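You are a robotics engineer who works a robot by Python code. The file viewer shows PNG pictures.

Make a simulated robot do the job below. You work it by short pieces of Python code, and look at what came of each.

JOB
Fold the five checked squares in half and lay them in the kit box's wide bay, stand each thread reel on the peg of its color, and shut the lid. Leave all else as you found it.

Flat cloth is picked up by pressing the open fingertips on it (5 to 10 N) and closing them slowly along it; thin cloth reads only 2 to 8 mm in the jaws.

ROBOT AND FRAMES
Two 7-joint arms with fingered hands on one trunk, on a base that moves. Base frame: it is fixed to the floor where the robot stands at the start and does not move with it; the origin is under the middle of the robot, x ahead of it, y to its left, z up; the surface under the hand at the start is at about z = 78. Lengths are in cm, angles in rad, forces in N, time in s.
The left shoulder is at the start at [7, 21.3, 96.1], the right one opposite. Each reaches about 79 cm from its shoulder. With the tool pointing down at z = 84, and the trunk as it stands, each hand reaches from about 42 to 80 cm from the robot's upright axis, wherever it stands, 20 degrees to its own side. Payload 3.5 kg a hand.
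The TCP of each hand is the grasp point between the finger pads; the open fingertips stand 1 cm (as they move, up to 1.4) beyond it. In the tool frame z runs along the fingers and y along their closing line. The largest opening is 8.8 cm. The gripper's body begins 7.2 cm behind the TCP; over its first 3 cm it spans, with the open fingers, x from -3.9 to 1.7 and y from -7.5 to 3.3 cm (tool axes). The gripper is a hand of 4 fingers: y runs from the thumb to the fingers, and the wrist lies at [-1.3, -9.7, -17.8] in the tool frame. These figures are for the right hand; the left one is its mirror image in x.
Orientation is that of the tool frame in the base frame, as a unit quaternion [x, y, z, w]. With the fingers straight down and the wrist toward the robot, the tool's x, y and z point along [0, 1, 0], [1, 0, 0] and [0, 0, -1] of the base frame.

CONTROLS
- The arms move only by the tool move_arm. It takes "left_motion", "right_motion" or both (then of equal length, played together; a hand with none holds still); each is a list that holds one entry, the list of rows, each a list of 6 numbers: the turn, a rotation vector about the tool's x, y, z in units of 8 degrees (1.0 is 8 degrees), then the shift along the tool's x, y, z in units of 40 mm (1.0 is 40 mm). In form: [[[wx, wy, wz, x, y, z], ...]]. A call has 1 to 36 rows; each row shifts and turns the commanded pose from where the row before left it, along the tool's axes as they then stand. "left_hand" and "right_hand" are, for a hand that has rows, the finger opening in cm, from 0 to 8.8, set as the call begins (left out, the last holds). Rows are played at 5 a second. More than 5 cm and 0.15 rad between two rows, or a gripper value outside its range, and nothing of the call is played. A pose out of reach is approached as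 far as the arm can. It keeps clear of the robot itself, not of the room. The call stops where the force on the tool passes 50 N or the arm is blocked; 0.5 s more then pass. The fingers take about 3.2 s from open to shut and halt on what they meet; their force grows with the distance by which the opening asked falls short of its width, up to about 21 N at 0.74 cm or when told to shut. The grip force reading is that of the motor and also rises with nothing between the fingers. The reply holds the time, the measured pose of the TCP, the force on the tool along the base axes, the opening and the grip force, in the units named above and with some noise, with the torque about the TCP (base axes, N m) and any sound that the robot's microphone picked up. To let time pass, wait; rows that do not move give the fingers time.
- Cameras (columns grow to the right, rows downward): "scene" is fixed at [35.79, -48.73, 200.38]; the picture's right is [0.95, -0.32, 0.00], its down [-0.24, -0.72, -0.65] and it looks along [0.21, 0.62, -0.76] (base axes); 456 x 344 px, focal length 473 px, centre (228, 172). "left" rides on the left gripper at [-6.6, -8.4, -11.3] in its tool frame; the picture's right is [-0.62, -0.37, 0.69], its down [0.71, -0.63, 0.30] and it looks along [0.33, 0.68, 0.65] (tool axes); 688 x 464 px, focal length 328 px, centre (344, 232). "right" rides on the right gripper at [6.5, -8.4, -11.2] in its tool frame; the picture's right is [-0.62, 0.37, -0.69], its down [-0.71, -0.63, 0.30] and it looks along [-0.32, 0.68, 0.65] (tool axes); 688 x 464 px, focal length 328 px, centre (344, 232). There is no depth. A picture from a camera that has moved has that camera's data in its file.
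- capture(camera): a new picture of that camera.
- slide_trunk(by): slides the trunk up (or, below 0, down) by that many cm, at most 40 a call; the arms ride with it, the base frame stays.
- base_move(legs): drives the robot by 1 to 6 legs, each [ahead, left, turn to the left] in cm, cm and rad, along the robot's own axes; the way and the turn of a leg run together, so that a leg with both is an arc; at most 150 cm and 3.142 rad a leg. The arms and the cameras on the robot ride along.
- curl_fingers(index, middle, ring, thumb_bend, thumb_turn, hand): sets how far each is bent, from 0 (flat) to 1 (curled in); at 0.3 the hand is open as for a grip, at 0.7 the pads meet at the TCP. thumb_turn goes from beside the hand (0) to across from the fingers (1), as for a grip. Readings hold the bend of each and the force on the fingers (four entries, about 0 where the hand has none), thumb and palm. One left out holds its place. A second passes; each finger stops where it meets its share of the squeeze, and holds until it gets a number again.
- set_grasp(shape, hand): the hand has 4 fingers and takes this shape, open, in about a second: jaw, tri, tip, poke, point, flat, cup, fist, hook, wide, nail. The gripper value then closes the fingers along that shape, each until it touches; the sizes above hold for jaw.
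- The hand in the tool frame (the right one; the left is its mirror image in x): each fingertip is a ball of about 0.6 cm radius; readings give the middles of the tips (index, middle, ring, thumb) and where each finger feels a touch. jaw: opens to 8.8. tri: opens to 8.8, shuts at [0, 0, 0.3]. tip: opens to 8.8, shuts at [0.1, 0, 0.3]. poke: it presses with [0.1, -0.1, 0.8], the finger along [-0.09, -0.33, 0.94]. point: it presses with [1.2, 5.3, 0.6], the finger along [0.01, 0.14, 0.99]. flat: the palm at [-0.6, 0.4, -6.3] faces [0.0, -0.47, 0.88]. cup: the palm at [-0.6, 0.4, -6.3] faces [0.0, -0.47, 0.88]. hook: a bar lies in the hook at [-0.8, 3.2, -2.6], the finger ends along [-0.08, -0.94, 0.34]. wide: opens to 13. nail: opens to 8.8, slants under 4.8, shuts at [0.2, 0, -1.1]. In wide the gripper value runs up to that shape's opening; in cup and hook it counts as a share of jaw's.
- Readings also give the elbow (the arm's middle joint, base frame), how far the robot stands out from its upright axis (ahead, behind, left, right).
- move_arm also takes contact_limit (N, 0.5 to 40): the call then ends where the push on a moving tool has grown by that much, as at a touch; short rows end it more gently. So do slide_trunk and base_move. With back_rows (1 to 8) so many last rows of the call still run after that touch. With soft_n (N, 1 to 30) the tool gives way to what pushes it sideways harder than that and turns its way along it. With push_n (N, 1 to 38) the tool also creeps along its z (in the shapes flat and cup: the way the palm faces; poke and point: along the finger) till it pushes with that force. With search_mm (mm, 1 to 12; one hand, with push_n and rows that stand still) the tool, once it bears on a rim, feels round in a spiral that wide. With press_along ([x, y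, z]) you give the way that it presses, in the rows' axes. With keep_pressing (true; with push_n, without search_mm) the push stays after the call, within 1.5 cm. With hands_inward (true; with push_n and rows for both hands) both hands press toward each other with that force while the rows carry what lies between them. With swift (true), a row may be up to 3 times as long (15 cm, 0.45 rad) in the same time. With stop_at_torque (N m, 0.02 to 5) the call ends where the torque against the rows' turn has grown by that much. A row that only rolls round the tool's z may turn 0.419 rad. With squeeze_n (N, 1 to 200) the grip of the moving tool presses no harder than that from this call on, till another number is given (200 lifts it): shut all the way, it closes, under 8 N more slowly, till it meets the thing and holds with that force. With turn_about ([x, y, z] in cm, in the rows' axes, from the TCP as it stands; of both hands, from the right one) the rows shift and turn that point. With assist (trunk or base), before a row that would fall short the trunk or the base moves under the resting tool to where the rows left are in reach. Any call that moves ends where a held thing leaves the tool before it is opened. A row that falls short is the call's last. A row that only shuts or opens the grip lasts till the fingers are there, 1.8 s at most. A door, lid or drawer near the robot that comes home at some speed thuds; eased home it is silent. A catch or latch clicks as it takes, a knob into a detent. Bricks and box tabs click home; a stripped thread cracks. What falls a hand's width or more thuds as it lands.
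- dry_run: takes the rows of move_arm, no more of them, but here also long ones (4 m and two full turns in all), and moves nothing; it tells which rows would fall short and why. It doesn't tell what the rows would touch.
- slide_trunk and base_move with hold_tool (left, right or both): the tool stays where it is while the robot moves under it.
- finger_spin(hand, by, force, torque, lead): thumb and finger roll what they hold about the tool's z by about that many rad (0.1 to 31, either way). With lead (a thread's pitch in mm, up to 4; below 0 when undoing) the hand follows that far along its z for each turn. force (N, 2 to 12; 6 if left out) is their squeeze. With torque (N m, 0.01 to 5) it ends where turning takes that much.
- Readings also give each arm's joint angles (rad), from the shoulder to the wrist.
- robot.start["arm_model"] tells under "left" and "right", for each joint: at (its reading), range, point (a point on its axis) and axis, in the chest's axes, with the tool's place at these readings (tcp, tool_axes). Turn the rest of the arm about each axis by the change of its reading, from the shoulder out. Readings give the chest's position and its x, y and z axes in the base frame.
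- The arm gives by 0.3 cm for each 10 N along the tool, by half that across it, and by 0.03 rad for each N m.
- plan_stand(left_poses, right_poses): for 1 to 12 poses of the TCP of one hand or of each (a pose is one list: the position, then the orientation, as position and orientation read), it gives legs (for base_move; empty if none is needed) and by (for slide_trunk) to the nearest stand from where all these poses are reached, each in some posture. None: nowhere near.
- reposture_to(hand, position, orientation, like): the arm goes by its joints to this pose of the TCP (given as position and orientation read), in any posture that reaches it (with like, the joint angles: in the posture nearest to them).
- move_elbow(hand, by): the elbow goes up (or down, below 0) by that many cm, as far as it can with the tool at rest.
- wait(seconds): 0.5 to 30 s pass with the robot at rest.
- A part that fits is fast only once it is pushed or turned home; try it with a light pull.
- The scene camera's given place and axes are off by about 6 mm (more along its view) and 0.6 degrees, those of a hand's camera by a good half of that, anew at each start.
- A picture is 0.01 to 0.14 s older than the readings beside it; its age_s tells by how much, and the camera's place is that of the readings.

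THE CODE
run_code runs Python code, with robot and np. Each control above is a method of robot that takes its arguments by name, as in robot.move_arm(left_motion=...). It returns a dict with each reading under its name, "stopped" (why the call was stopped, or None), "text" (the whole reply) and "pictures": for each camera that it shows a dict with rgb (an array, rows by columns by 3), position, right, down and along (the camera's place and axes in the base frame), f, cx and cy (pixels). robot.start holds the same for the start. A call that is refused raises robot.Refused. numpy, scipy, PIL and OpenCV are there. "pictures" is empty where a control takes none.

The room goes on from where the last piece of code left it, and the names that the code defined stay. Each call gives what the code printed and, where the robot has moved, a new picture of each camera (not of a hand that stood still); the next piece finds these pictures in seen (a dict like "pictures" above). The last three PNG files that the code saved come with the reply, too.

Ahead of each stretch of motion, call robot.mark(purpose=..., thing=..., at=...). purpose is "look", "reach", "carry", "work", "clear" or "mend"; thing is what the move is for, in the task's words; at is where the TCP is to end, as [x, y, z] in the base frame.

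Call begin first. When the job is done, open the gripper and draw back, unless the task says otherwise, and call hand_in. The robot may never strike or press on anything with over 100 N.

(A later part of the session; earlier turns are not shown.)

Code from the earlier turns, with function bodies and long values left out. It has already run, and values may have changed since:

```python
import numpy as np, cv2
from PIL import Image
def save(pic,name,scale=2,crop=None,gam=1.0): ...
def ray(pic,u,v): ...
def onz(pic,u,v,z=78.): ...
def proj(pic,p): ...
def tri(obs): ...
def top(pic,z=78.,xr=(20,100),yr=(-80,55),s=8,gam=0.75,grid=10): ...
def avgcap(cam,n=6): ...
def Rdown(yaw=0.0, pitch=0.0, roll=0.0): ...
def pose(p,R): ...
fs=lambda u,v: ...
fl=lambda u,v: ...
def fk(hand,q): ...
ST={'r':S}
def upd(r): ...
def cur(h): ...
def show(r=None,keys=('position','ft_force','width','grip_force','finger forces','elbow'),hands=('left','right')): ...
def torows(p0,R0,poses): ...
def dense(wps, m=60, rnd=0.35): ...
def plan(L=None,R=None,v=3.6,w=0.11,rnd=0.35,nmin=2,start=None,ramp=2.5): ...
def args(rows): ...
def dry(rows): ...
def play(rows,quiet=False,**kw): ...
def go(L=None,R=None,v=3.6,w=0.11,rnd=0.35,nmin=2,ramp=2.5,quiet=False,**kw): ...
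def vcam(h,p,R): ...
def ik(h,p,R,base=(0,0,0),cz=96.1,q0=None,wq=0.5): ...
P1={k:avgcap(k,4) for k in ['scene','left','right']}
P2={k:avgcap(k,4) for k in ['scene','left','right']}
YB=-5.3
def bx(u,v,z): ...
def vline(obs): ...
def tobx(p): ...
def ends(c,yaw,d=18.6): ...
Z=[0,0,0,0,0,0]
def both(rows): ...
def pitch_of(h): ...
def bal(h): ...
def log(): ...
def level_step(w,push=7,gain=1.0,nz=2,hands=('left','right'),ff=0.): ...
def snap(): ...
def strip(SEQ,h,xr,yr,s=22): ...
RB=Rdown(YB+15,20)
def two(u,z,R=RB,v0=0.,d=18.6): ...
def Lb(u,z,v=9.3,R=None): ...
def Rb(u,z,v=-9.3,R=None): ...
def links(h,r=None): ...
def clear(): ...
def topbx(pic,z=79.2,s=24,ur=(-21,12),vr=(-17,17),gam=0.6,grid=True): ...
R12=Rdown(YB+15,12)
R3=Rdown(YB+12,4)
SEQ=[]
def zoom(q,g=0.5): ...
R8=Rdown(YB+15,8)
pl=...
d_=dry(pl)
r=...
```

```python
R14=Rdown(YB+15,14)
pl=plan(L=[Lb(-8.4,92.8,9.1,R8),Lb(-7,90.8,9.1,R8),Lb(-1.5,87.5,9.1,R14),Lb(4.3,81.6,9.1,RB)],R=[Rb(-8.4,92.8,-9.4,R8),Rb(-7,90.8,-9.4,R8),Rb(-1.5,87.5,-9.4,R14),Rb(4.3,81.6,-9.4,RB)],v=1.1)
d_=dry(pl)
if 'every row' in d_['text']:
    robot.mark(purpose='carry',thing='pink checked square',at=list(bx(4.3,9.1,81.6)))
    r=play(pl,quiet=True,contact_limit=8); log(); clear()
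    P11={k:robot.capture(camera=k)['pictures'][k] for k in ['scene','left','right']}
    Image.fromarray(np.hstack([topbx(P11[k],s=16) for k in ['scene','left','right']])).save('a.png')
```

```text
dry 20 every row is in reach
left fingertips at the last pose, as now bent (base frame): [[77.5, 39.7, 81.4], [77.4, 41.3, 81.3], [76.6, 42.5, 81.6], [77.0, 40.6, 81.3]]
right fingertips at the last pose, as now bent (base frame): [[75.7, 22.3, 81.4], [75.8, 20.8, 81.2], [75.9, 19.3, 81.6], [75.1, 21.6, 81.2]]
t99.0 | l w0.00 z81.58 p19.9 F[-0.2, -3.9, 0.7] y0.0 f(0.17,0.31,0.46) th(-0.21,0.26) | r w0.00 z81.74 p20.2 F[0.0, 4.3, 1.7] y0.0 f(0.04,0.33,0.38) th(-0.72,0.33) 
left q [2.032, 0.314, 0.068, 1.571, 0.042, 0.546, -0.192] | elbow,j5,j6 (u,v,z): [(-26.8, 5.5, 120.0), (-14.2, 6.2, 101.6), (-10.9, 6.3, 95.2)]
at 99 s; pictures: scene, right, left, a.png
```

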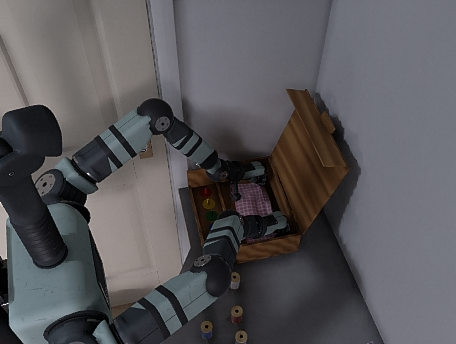

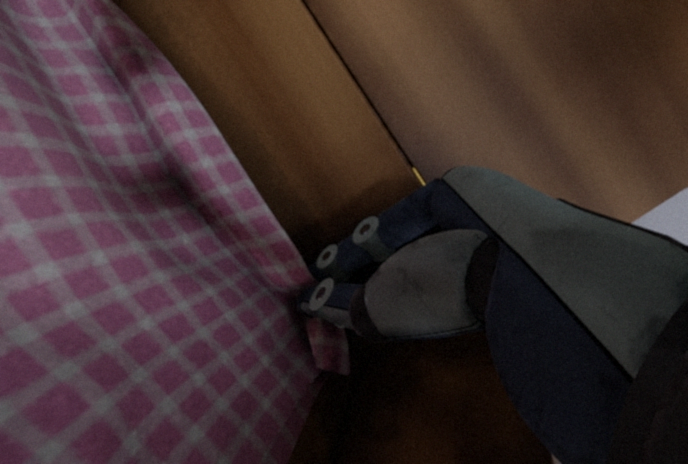

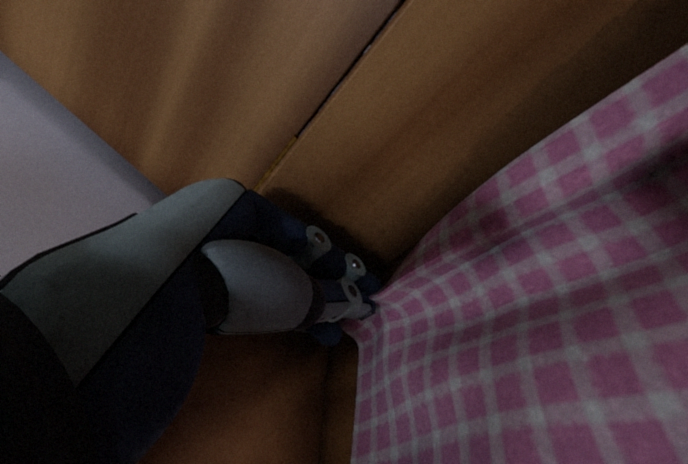

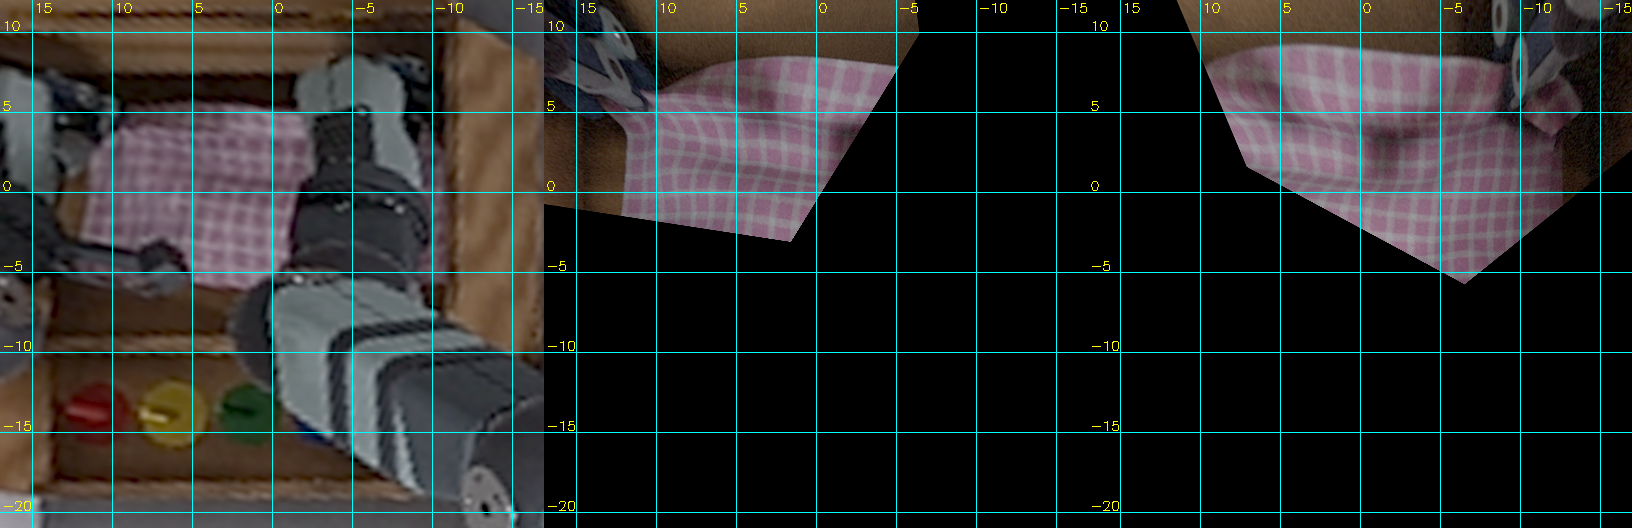

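```python
r=go(L=[Lb(4.3,81.4,8.6)],R=[Rb(4.3,81.4,-8.9)],v=0.4,ramp=0,quiet=True); log()
robot.mark(purpose='clear',thing='pink checked square',at=list(bx(-3,2,98)))
r=go(L=[Lb(4.2,82,8.7)],R=[Rb(4.2,82,-9.0)],v=0.15,ramp=0,quiet=True,left_hand=2.2,right_hand=2.2); log()
pl=plan(L=[Lb(4.0,87,8.7),Lb(1,94,6),Lb(-7,100,-2,Rdown(YB,5))],R=[Rb(4.0,87,-9.2),Rb(1,94,-14),Rb(-6,100,-30,Rdown(YB,5))],v=2.6)
d_=dry(pl)
if 'every row' in d_['text']:
    r=play(pl,quiet=True); log(); clear()
    P12={k:avgcap(k,4) for k in ['scene','left','right']}
    Image.fromarray(np.hstack([topbx(P12[k],s=20,ur=(-13,11)) for k in ['scene','left']])).save('a.png')
    save(P12['left'],'l.png',2,gam=0.55)
```

```text
t100.0 | l w0.00 z81.48 p20.5 F[0.2, -0.1, 0.8] y0.0 f(0.17,0.31,0.46) th(-0.21,0.26) | r w0.00 z81.33 p20.1 F[-0.1, 0.8, 1.8] y-8.9 f(0.04,0.33,0.38) th(-0.72,0.33) 
t101.7 | l w2.18 z81.97 p19.8 F[0.3, 0.0, 0.3] y0.0 f(1.71,0.33,0.38) th(-1.80,0.30) | r w2.27 z81.98 p20.3 F[-2.0, 0.3, 0.9] y-4.3 f(1.70,0.33,0.34) th(-1.81,0.22) 
dry 15 every row is in reach
left fingertips at the last pose, as now bent (base frame): [[66.6, 29.3, 99.8], [66.8, 30.7, 99.7], [66.8, 32.1, 100.1], [63.1, 30.2, 99.5]]
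right fingertips at the last pose, as now bent (base frame): [[65.2, 2.4, 99.9], [65.0, 1.0, 99.9], [64.9, -0.4, 100.2], [61.7, 2.2, 99.7]]
t105.8 | l w2.18 z100.01 p5.3 F[0.1, 0.1, 0.2] y0.0 f(1.69,0.33,0.41) th(-1.80,0.30) | r w2.27 z100.01 p5.0 F[-0.3, -0.3, 0.6] y0.0 f(1.71,0.33,0.28) th(-1.81,0.22) 
left q [2.789, 0.265, 0.157, 2.07, 0.206, 0.009, -0.23] | elbow,j5,j6 (u,v,z): [(-40.6, 2.5, 136.0), (-23.3, -1.2, 122.4), (-18.5, -1.1, 117.0)]
at 106 s; pictures: scene, right, left, a.png, l.png
```

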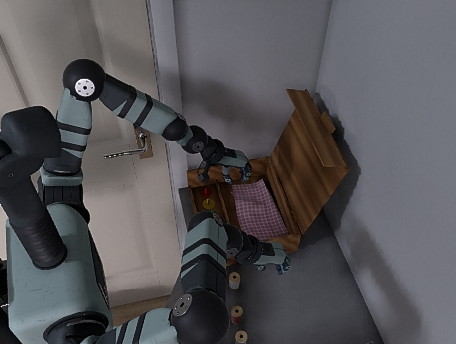

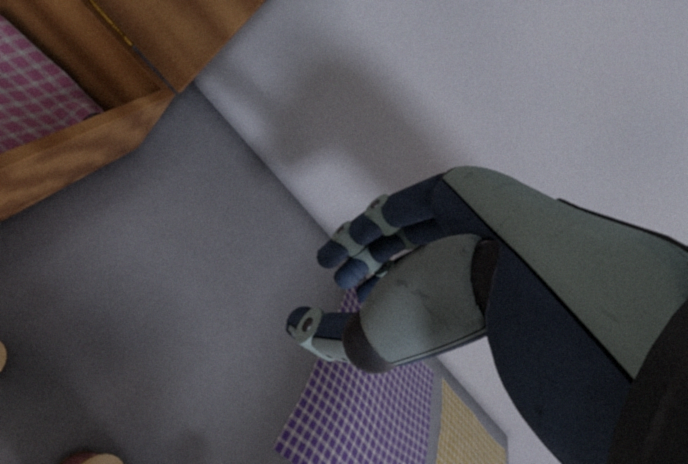

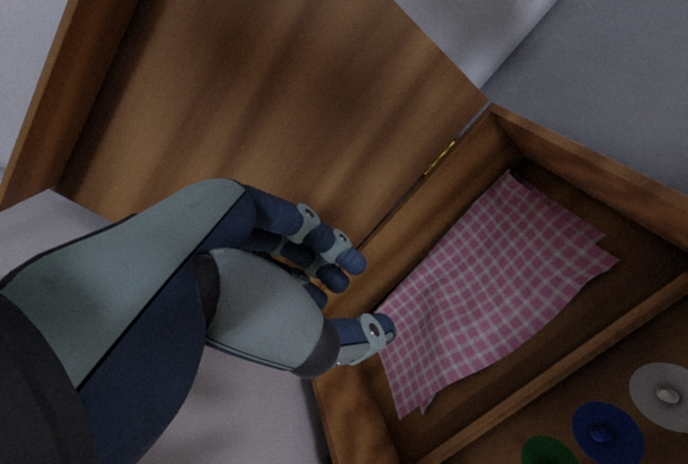

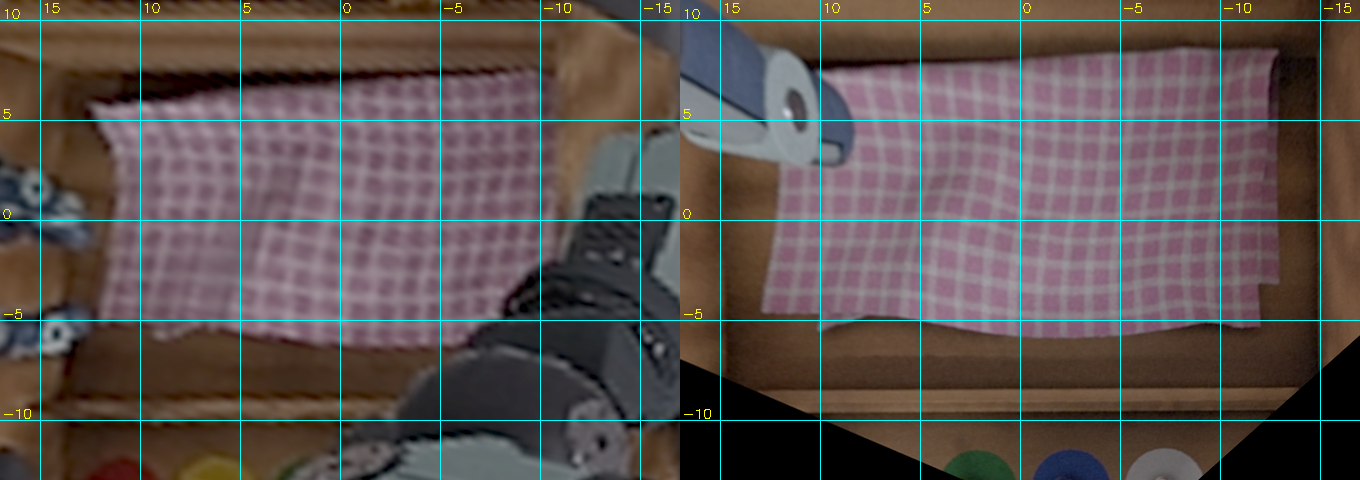

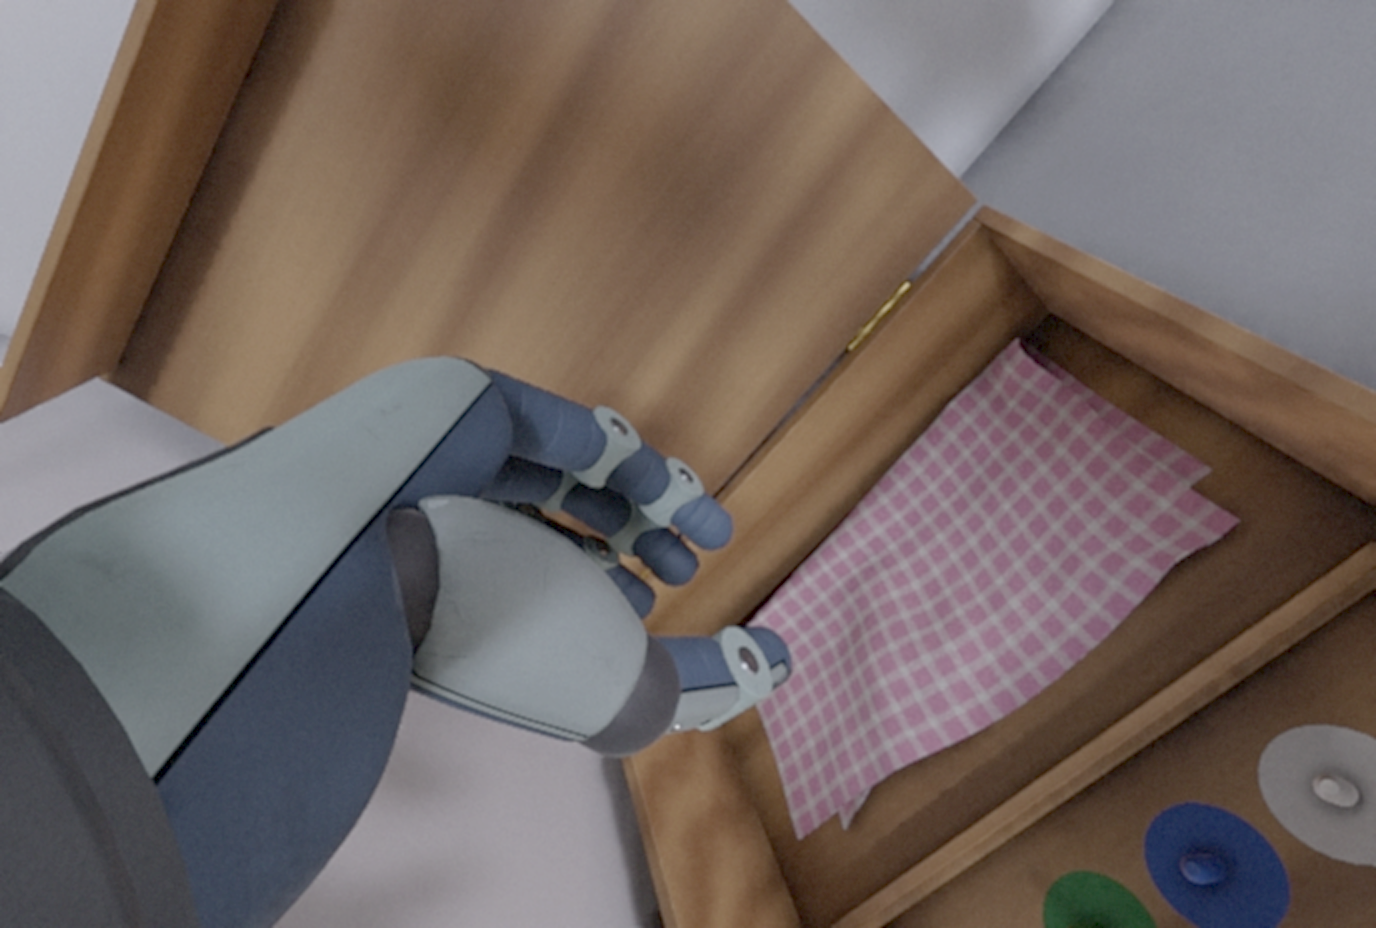

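```python
def testpinch(c,base,cz=110,yaw=-5.3):
    a,b=ends(c,yaw); out=''
    for h,p in (('left',a),('right',b)):
        q0=[2.3,0,0,1.5,0,-0.2,0]
        for z in (79.3,97):
            q,e,pts=ik(h,[*p,z],Rdown(yaw),base,cz,q0)
            out+='\n   %s z%d %s e%.2f reach %.0f'%(h[0],z,q.round(2),e,np.linalg.norm(pts[5]-pts[1]))
    print(c,base,out)
testpinch((44.8,-25),(0,-8,-0.2))
testpinch((44.8,-25),(0,-10,-0.25))
testpinch((72.8,-27),(10,-12,-0.15))
testpinch((70,-55),(7,-36,-0.2))
testpinch((42,-53),(-3,-36,-0.25))
kw=dict(z=78.2,s=12,xr=(25,92),yr=(-75,-5),grid=5,gam=0.6)
Image.fromarray(np.hstack([top(P1['right'],**kw),top(P2['right'],**kw)])).save('a.png')
```

```text
(44.8, -25) (0, -8, -0.2) 
   l z79 [ 2.21 -0.4   0.54  1.94  0.63  0.28  0.7 ] e0.00 reach 38
   l z97 [ 2.83 -0.33  0.57  2.04  0.34 -0.17  0.63] e0.00 reach 36
   r z79 [ 2.23 -0.04  0.04  2.1  -0.03  0.52 -0.06] e0.00 reach 34
   r z97 [ 2.81 -0.01  0.06  2.19 -0.02  0.03 -0.04] e0.00 reach 32
(44.8, -25) (0, -10, -0.25) 
   l z79 [ 2.26 -0.4   0.44  2.05  0.53  0.33  0.76] e0.00 reach 35
   l z97 [ 2.87 -0.28  0.49  2.14  0.31 -0.12  0.62] e0.00 reach 33
   r z79 [ 2.23 -0.13  0.12  2.07  0.03  0.49  0.02] e0.00 reach 35
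   r z97 [ 2.79 -0.07  0.17  2.16  0.01  0.01  0.02] e0.00 reach 33
(72.8, -27) (10, -12, -0.15) 
   l z79 [ 1.94 -0.34  0.16  1.22  0.27 -0.1   0.31] e0.00 reach 51
   l z97 [ 2.36 -0.31  0.21  1.32  0.21 -0.4   0.3 ] e0.00 reach 50
   r z79 [ 1.97 -0.09  0.04  1.32  0.03 -0.    0.03] e0.00 reach 50
   r z97 [ 2.37 -0.08  0.06  1.41  0.02 -0.32  0.04] e0.00 reach 49
(70, -55) (7, -36, -0.2) 
   l z79 [ 1.91 -0.37  0.15  1.14  0.32 -0.15  0.36] e0.00 reach 52
   l z97 [ 2.33 -0.34  0.21  1.25  0.25 -0.45  0.34] e0.00 reach 51
   r z79 [ 1.92 -0.06  0.03  1.22 -0.02 -0.06 -0.03] e0.00 reach 52
   r z97 [ 2.32 -0.05  0.04  1.31 -0.03 -0.36 -0.02] e0.00 reach 50
(42, -53) (-3, -36, -0.25) 
   l z79 [ 2.23 -0.4   0.48  1.98  0.59  0.29  0.75] e0.00 reach 37
   l z97 [ 2.84 -0.31  0.53  2.08  0.33 -0.16  0.64] e0.00 reach 35
   r z79 [ 2.22 -0.08  0.08  2.05 -0.02  0.48 -0.05] e0.00 reach 35
   r z97 [ 2.78 -0.04  0.11  2.14 -0.02  0.   -0.04] e0.00 reach 33
at 106 s; pictures: a.png
```

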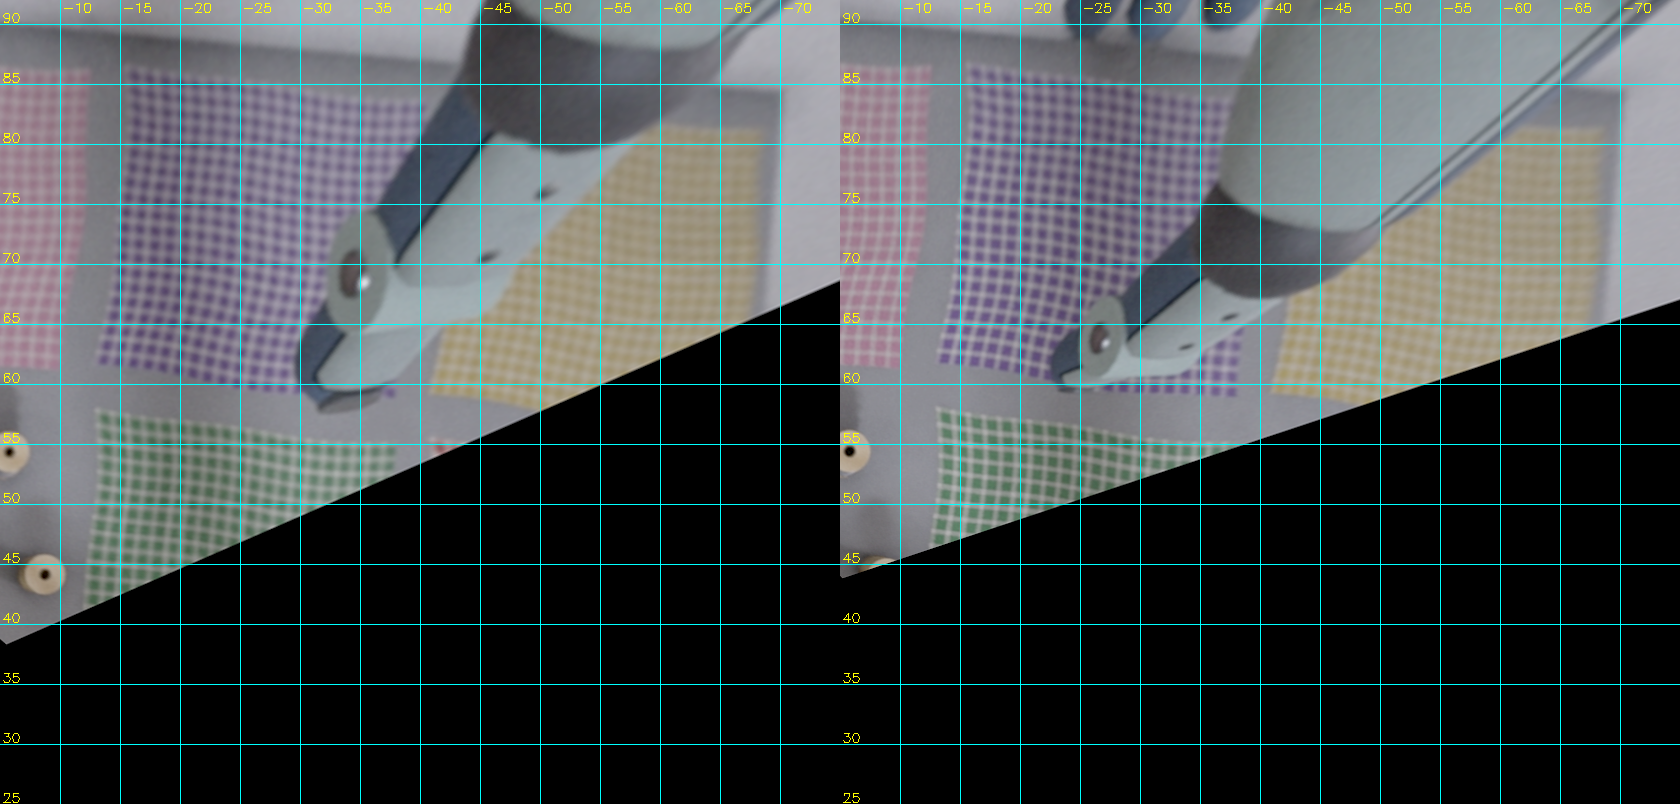

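```python
def drive(x,y,h,**kw):
    X,Y,H=ST['r']['robot x, y, heading']; c,s=np.cos(H),np.sin(H)
    d=np.array([c*(x-X)+s*(y-Y),-s*(x-X)+c*(y-Y)]); th=h-H
    # a leg is an arc: undo the turning of the way
    if abs(th)>1e-4:
        V=np.array([[np.sin(th),-(1-np.cos(th))],[1-np.cos(th),np.sin(th)]])/th; d=np.linalg.solve(V,d)
    r=upd(robot.base_move(legs=[[float(d[0]),float(d[1]),float(th)]],**kw)); show(r,keys=('position','ft_force','width','elbow')); return r
robot.mark(purpose='reach',thing='green checked square',at=[45.5,-16,82])
r=drive(0,-9,-0.22)
for p,Rr in [([36,-36,110],Rdown(-65,-12)),([36,-36,110],Rdown(-80,-15)),([34,-36,108],Rdown(-75,-20))]:
    v=vcam('right',p,Rr); print(v['position'].round(1),[(q,proj(v,q).round(0).tolist()) for q in [(20,-45,0),(0,-45,0),(-20,-45,0),(-20,-70,0),(0,-70,0),(25,-75,0),(0,-70,80),(42,-53,78),(30,-65,78)]])
    dry(plan(L=[([47,-12,97],Rdown(-10))],R=[(p,Rr)]))
```

```text
t 108.0 stopped: None | base [0.44, -8.87, -0.219] chest z 110.1 out [57.0, 26.0, 35.0, 34.0]
  left {'position': [56.3, -0.29, 99.98], 'ft_force': [0.1, 0.0, 0.2], 'width': 2.18, 'elbow': [25.72, 14.78, 135.89]}
  right {'position': [48.73, -27.22, 100.0], 'ft_force': [-0.5, 0.2, 0.8], 'width': 2.27, 'elbow': [22.29, -41.9, 129.28]}
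[ 39.4 -27.9 122.6] [((20, -45, 0), [178.0, 333.0]), ((0, -45, 0), [201.0, 388.0]), ((-20, -45, 0), [223.0, 441.0]), ((-20, -70, 0), [285.0, 395.0]), ((0, -70, 0), [266.0, 348.0]), ((25, -75, 0), [253.0, 282.0]), ((0, -70, 80), [441.0, 394.0]), ((42, -53, 78), [280.0, 213.0]), ((30, -65, 78), [361.0, 257.0])]
dry 10 every row is in reach
left fingertips at the last pose, as now bent (base frame): [[48.6, -12.7, 96.7], [48.8, -11.4, 96.6], [49.1, -10.0, 97.0], [45.2, -11.6, 96.7]]
right fingertips at the last pose, as now bent (base frame): [[37.1, -37.2, 109.4], [35.8, -37.8, 109.3], [34.6, -38.5, 109.6], [35.2, -34.4, 110.2]]
[ 41.5 -29.8 122.9] [((20, -45, 0), [199.0, 306.0]), ((0, -45, 0), [234.0, 349.0]), ((-20, -45, 0), [266.0, 388.0]), ((-20, -70, 0), [312.0, 339.0]), ((0, -70, 0), [285.0, 302.0]), ((25, -75, 0), [258.0, 244.0]), ((0, -70, 80), [455.0, 318.0]), ((42, -53, 78), [268.0, 182.0]), ((30, -65, 78), [358.0, 208.0])]
dry 13 every row is in reach
left fingertips at the last pose, as now bent (base frame): [[48.6, -12.7, 96.7], [48.8, -11.3, 96.6], [49.0, -10.0, 97.0], [45.2, -11.6, 96.7]]
right fingertips at the last pose, as now bent (base frame): [[36.7, -37.5, 109.3], [35.3, -37.7, 109.3], [34.0, -38.0, 109.5], [35.6, -34.2, 110.3]]
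[ 39.2 -30.4 121.3] [((20, -45, 0), [216.0, 284.0]), ((0, -45, 0), [245.0, 331.0]), ((-20, -45, 0), [273.0, 374.0]), ((-20, -70, 0), [323.0, 331.0]), ((0, -70, 0), [300.0, 291.0]), ((25, -75, 0), [279.0, 230.0]), ((0, -70, 80), [473.0, 325.0]), ((42, -53, 78), [291.0, 160.0]), ((30, -65, 78), [382.0, 198.0])]
dry 12 every row is in reach
left fingertips at the last pose, as now bent (base frame): [[48.6, -12.8, 96.7], [48.8, -11.4, 96.6], [49.1, -10.0, 97.0], [45.2, -11.7, 96.7]]
right fingertips at the last pose, as now bent (base frame): [[34.8, -37.3, 107.1], [33.5, -37.7, 107.1], [32.2, -38.2, 107.4], [33.5, -34.3, 108.4]]
at 108 s; pictures: scene, right, left
```

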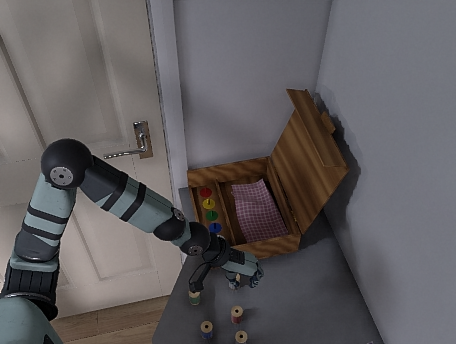

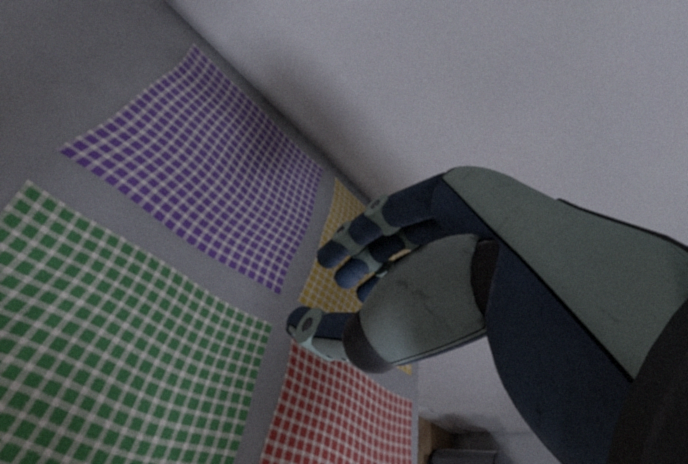

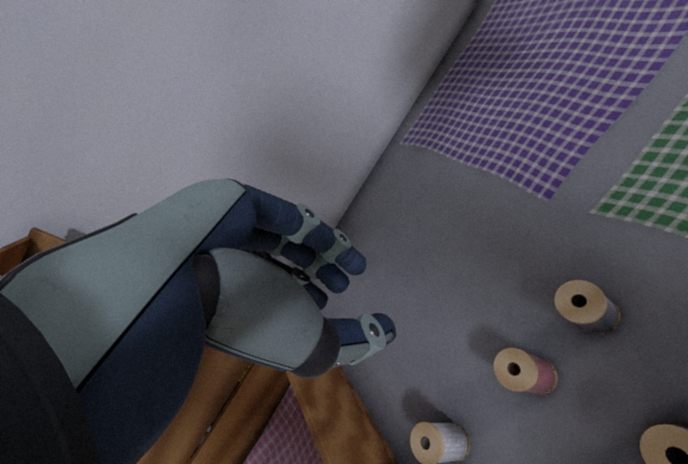

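```python
P13={k:avgcap(k,3) for k in ['scene','left','right']}
robot.mark(purpose='look',thing='floor to the right, for the base',at=[37,-35,106])
r=go(L=[([47,-12,97],Rdown(-7))],R=[([37,-35,106],Rdown(-65,-15))],left_hand=5.5,right_hand=5.5)
P14={k:avgcap(k,3) for k in ['left','right']}
save(P14['right'],'r.png',2,gam=0.6)
Image.fromarray(np.hstack([top(P14['right'],z=0,s=5,xr=(-50,100),yr=(-150,10),grid=10),top(P14['right'],z=78.2,s=10,xr=(15,90),yr=(-75,-5),grid=5)])).save('a.png')
```

```text
t 111.4 stopped: None | base [0.44, -8.87, -0.219] chest z 110.1 out [52.0, 26.0, 27.0, 36.0]
  left {'position': [47.01, -11.92, 96.96], 'ft_force': [0.1, -0.1, 0.0], 'width': 5.54, 'grip_force': 0.1, 'finger forces': [0.0, 0.0, 0.1, 0.0, 0.0, 0.0], 'elbow': [22.7, 2.89, 136.71]}
  right {'position': [37.02, -35.02, 106.01], 'ft_force': [-0.3, -0.1, 0.5], 'width': 5.34, 'grip_force': 0.0, 'finger forces': [0.1, 0.0, 0.0, 0.0, 0.0, 0.0], 'elbow': [12.7, -41.7, 135.91]}
  >> ["left joints allow a turn about the tool's z of: [4.189, -0.524]", "right joints allow a turn about the tool's z of: [0.873, -5.061]"]
at 111 s; pictures: scene, right, left, r.png, a.png
```

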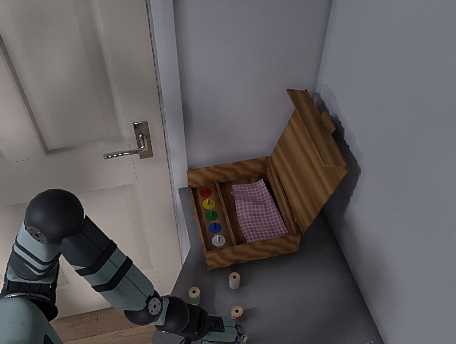

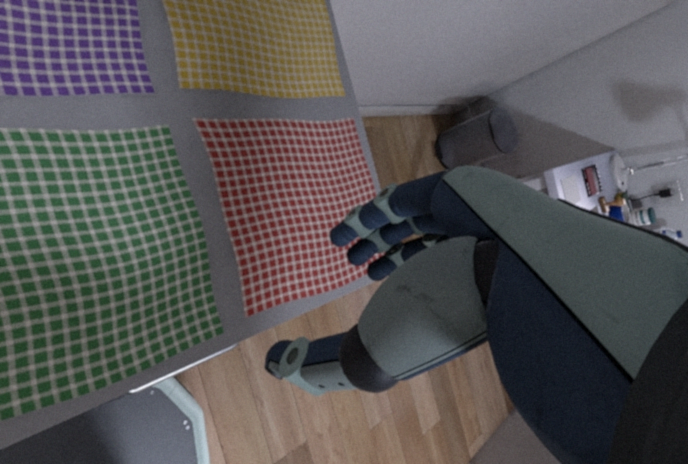

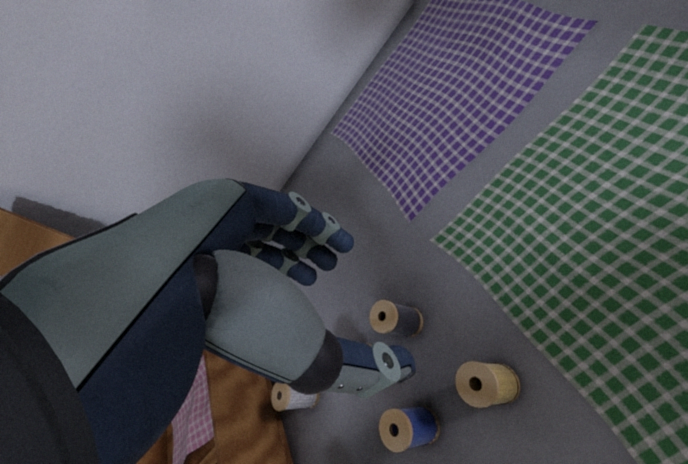

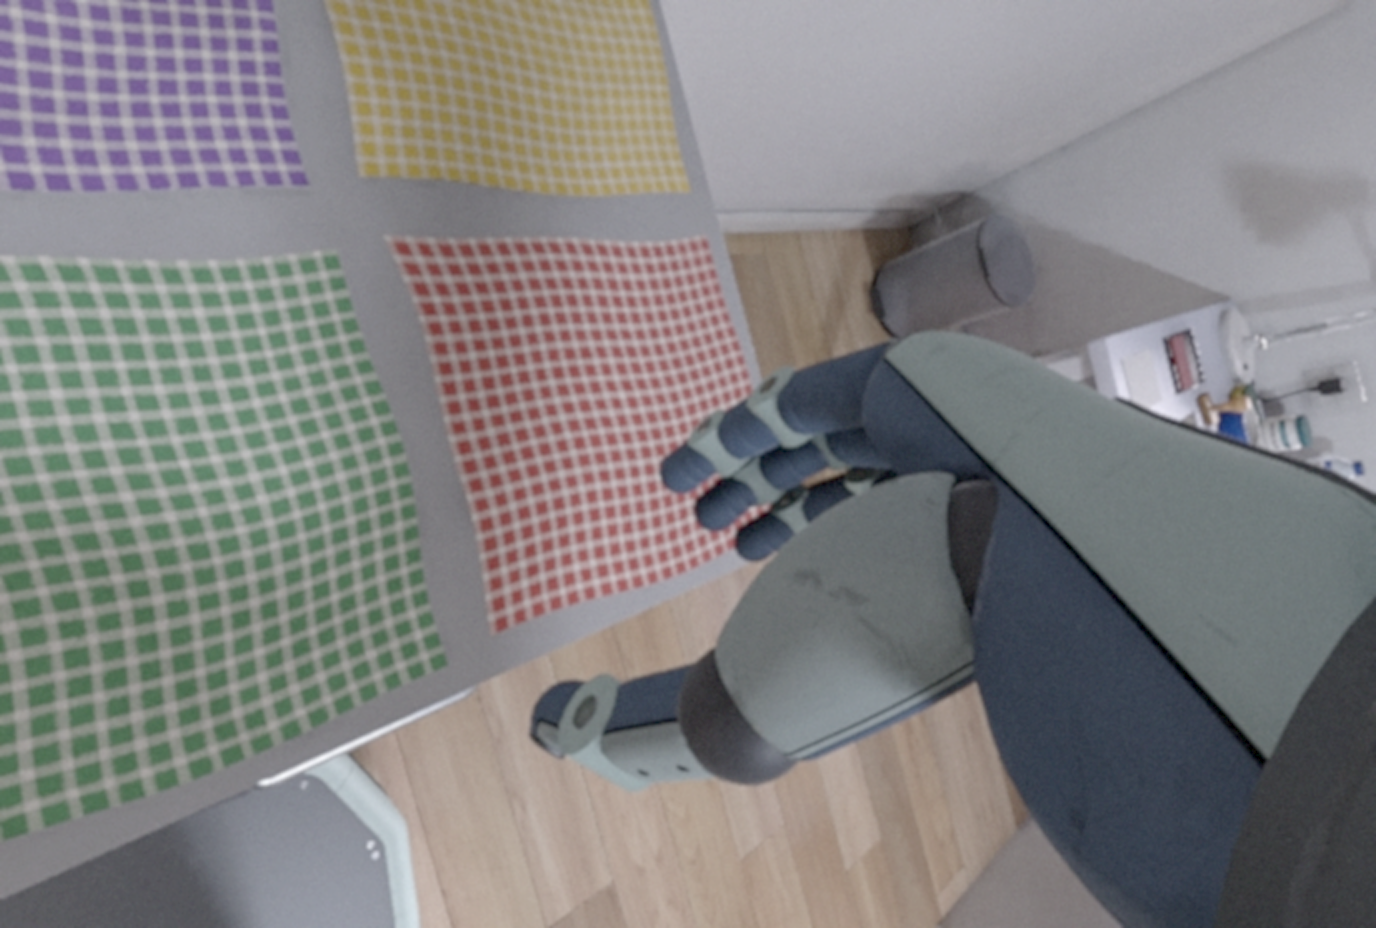

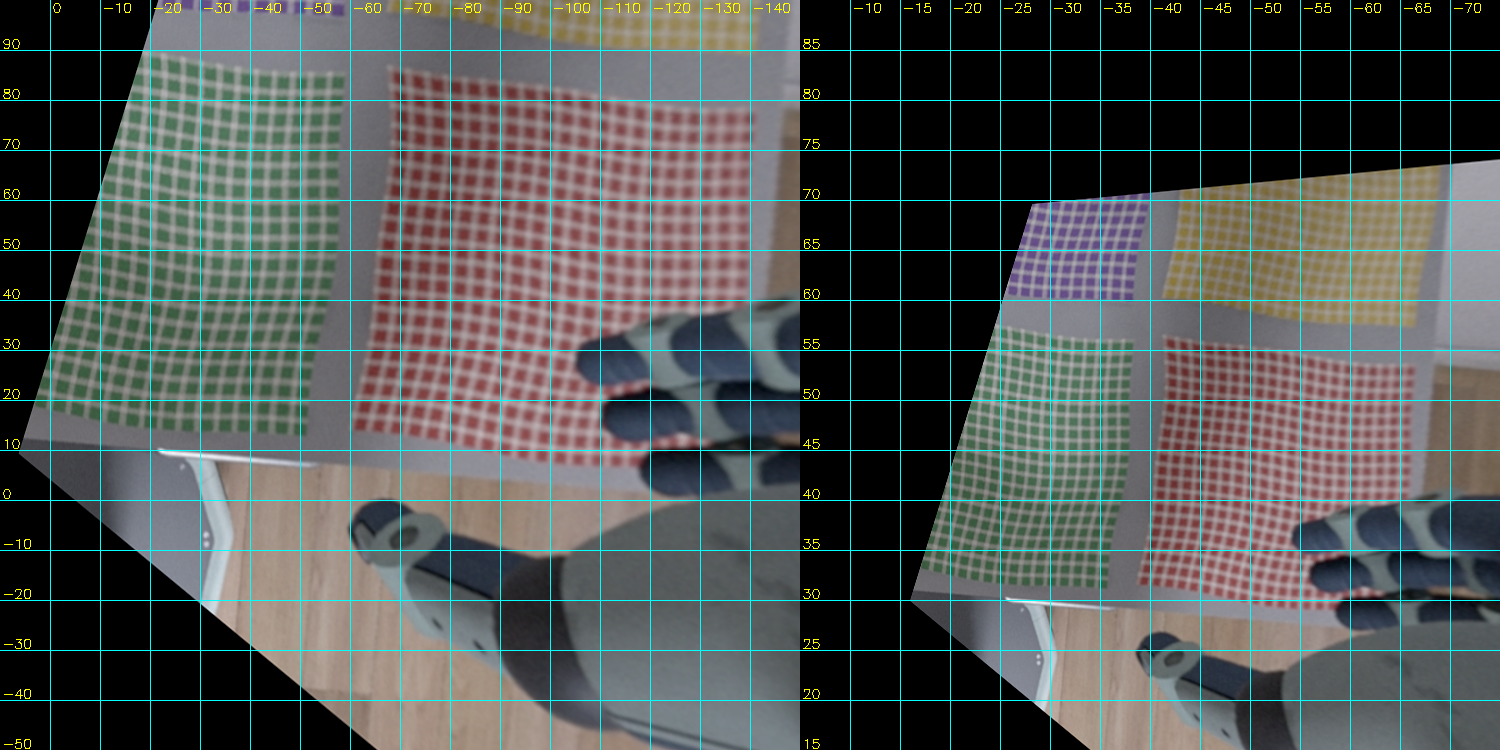

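```python
kw=dict(z=78.3,s=16,xr=(27,62),yr=(-42,-7),grid=5,gam=0.6)
Image.fromarray(np.hstack([top(P14['left'],**kw),top(P13['right'],**kw),top(P14['right'],**kw)])).save('a.png')
kw=dict(z=78.3,s=16,xr=(56,91),yr=(-44,-9),grid=5,gam=0.6)
Image.fromarray(np.hstack([top(P14['left'],**kw),top(P13['left'],**kw),top(P13['right'],**kw)])).save('b.png')
```

```text
at 111 s; pictures: a.png, b.png
```

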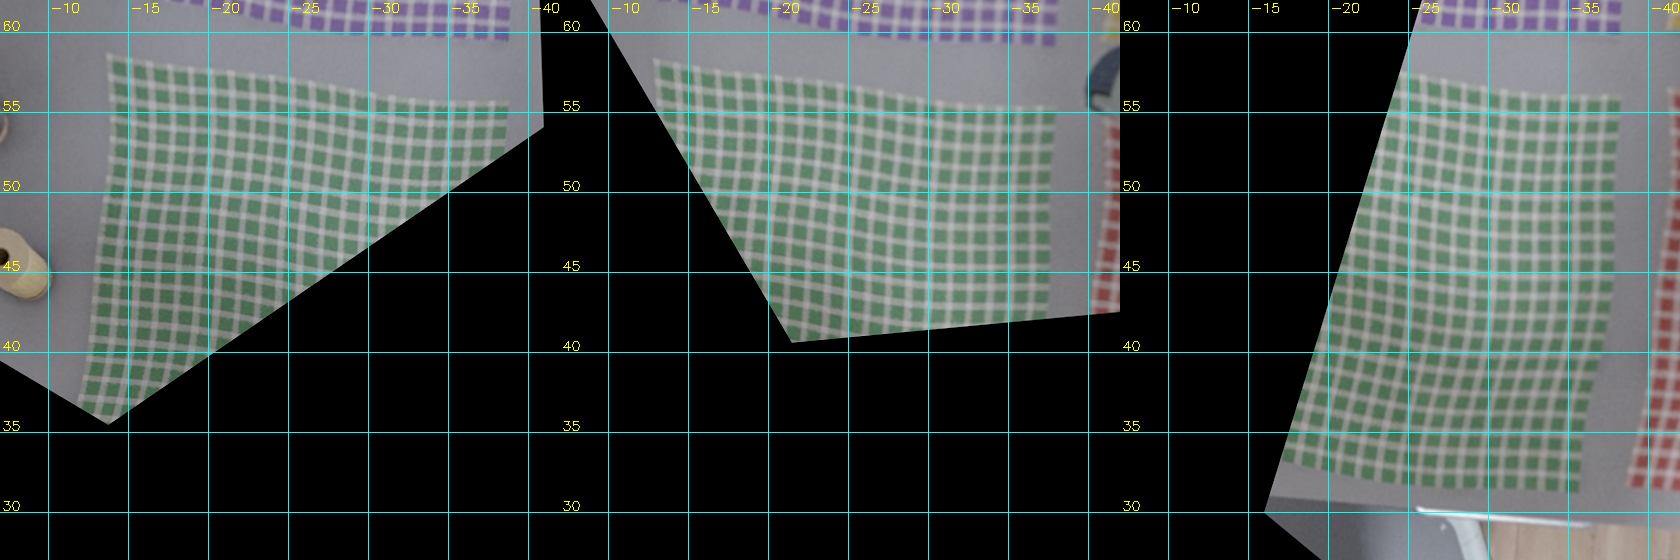

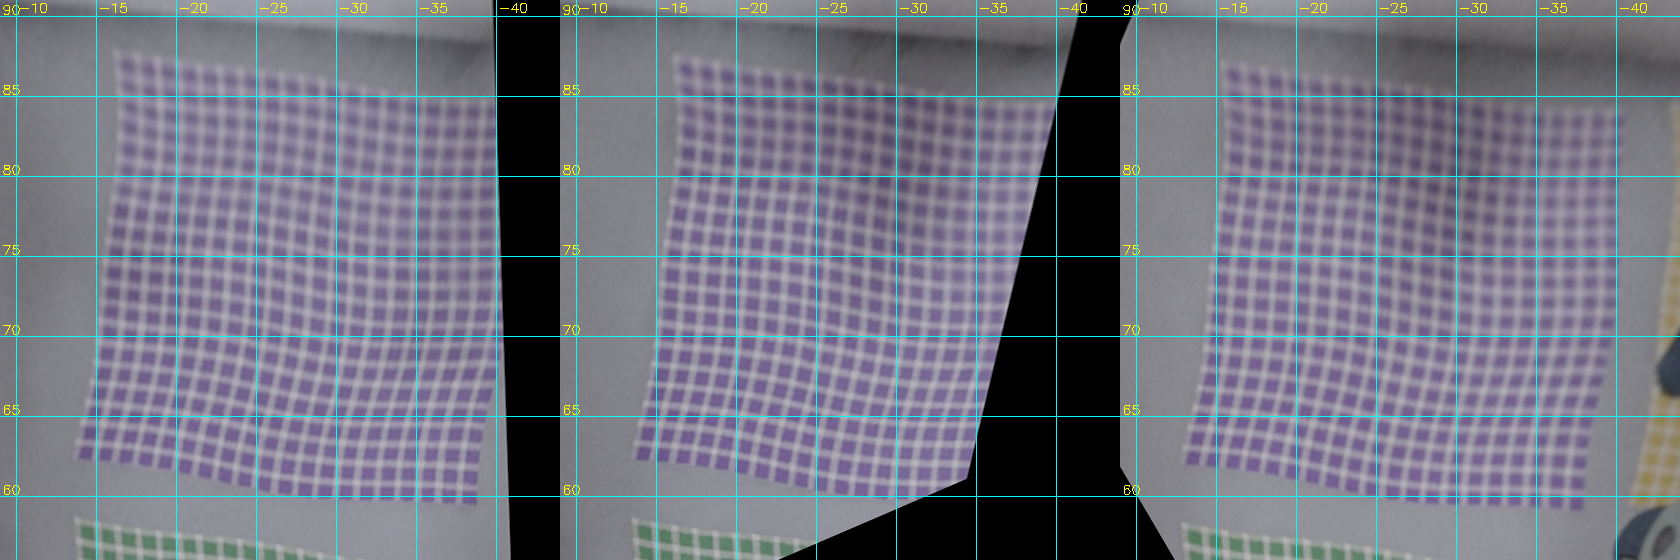

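```python
def set_on(a,b,yaw=-5.8,viaL=None,viaR=None,w=4.3,name=''):
    RL,RR=Rdown(yaw,1.4),Rdown(yaw,0.6)
    L=[viaL or ([*a,87],RL),([*a,80.1],RL)]; R=[viaR or ([*b,87],RR),([*b,80.1],RR)]
    pl=plan(L=L,R=R)
    d_=robot.dry_run(**args(pl))
    if 'every row' not in d_['text']: print(d_['text']); return False
    robot.mark(purpose='reach',thing=name,at=[*map(float,a),79.3])
    r=play(pl,left_hand=w,right_hand=w,quiet=True); log()
    if r['stopped']: return False
    upd(robot.move_arm(**both([Z]*6),push_n=8)); log()
    return True
def levelled(): return all(abs(bal(h)[0])<0.5*(ST['r'][h+'_width']/2+0.6) and bal(h)[1]>4 for h in ('left','right'))
a,b=np.array([45.6,-15.6]),np.array([43.7,-34.1])
if set_on(a,b,viaL=([45.8,-15.4,88],Rdown(-5.8,1.4)),viaR=([43,-34.3,89],Rdown(-9,0)),name='green checked square'):
    robot.mark(purpose='work',thing='green checked square (pinch up the middle line)',at=[*a,79.3])
    for i in range(3):
        if levelled(): break
        level_step(None,push=8)
    SEQ=[];snap()
    print(ST['r']['left_joint angles'],ST['r']['right_joint angles'])
```

```text
t115.2 | l w4.26 z80.04 p1.6 F[0.0, 0.0, 0.3] y0.0 f(2.75,0.33,0.53) th(-2.75,0.33) | r w4.22 z80.15 p0.4 F[-0.5, 0.2, 0.5] y0.0 f(2.75,0.35,0.44) th(-2.89,0.29) 
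t116.9 | l w4.29 z79.28 p1.5 F[0.0, -0.1, 8.0] y-3.0 f(2.75,0.33,0.53) th(-2.81,0.21) | r w4.29 z79.19 p0.6 F[-0.8, -0.6, 9.1] y-0.6 f(2.67,0.35,0.30) th(-2.72,0.20) 
t118.0 | l w4.29 z79.24 p1.0 F[-0.8, -0.1, 5.7] y-1.8 f(2.73,0.33,0.22) th(-2.92,0.17) | r w4.32 z79.19 p0.5 F[-1.1, -0.5, 7.2] y-0.3 f(2.67,0.35,0.30) th(-2.72,0.20) 
t119.1 | l w4.32 z79.23 p0.7 F[-1.5, -0.3, 7.7] y0.4 f(2.73,0.33,0.22) th(-2.81,0.21) | r w4.32 z79.19 p0.7 F[-1.0, -0.3, 7.2] y1.4 f(2.67,0.35,0.30) th(-2.91,0.21) 
t120.1 | l w4.26 z79.27 p0.4 F[-1.6, -0.6, 8.8] y-1.3 f(2.73,0.33,0.22) th(-2.74,0.22) | r w4.32 z79.23 p0.7 F[-0.7, -0.2, 8.4] y-2.4 f(2.80,0.35,0.28) th(-2.74,0.31) 
[2.087, -0.192, 0.684, 1.976, 0.866, 0.393, 0.604] [2.04, 0.457, 0.604, 2.1, 0.56, 0.602, -0.295]
at 120 s; pictures: scene, right, left
```

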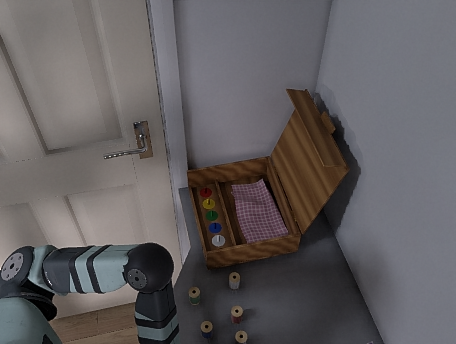

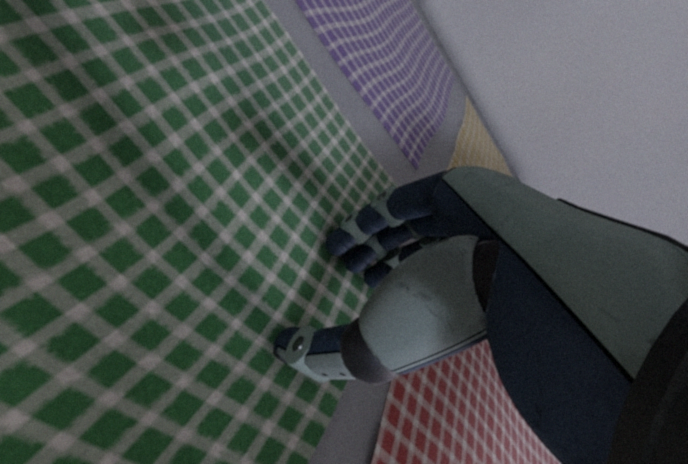

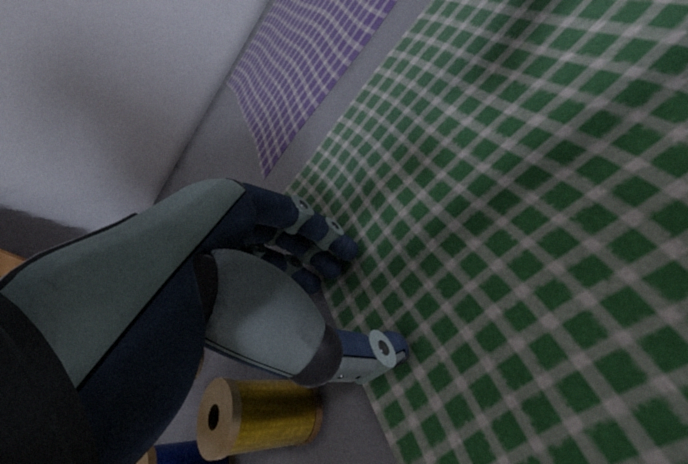

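```python
level_step(2.2,push=8,gain=0.5,ff=0.3,nz=4); snap()
Image.fromarray(np.hstack([strip(SEQ,'left',(36,60),(-26,-11)),strip(SEQ,'right',(34,58),(-39,-24))])).save('a.png')
```

```text
t121.6 | l w1.73 z79.08 p0.8 F[1.0, 0.4, 3.7] y-0.7 f(1.04,0.09,0.14) th(-0.40,-0.09) | r w1.60 z79.04 p0.7 F[-0.9, 0.2, 3.2] y0.5 f(0.88,0.07,0.23) th(-0.53,-0.17)
at 122 s; pictures: scene, right, left, a.png
```

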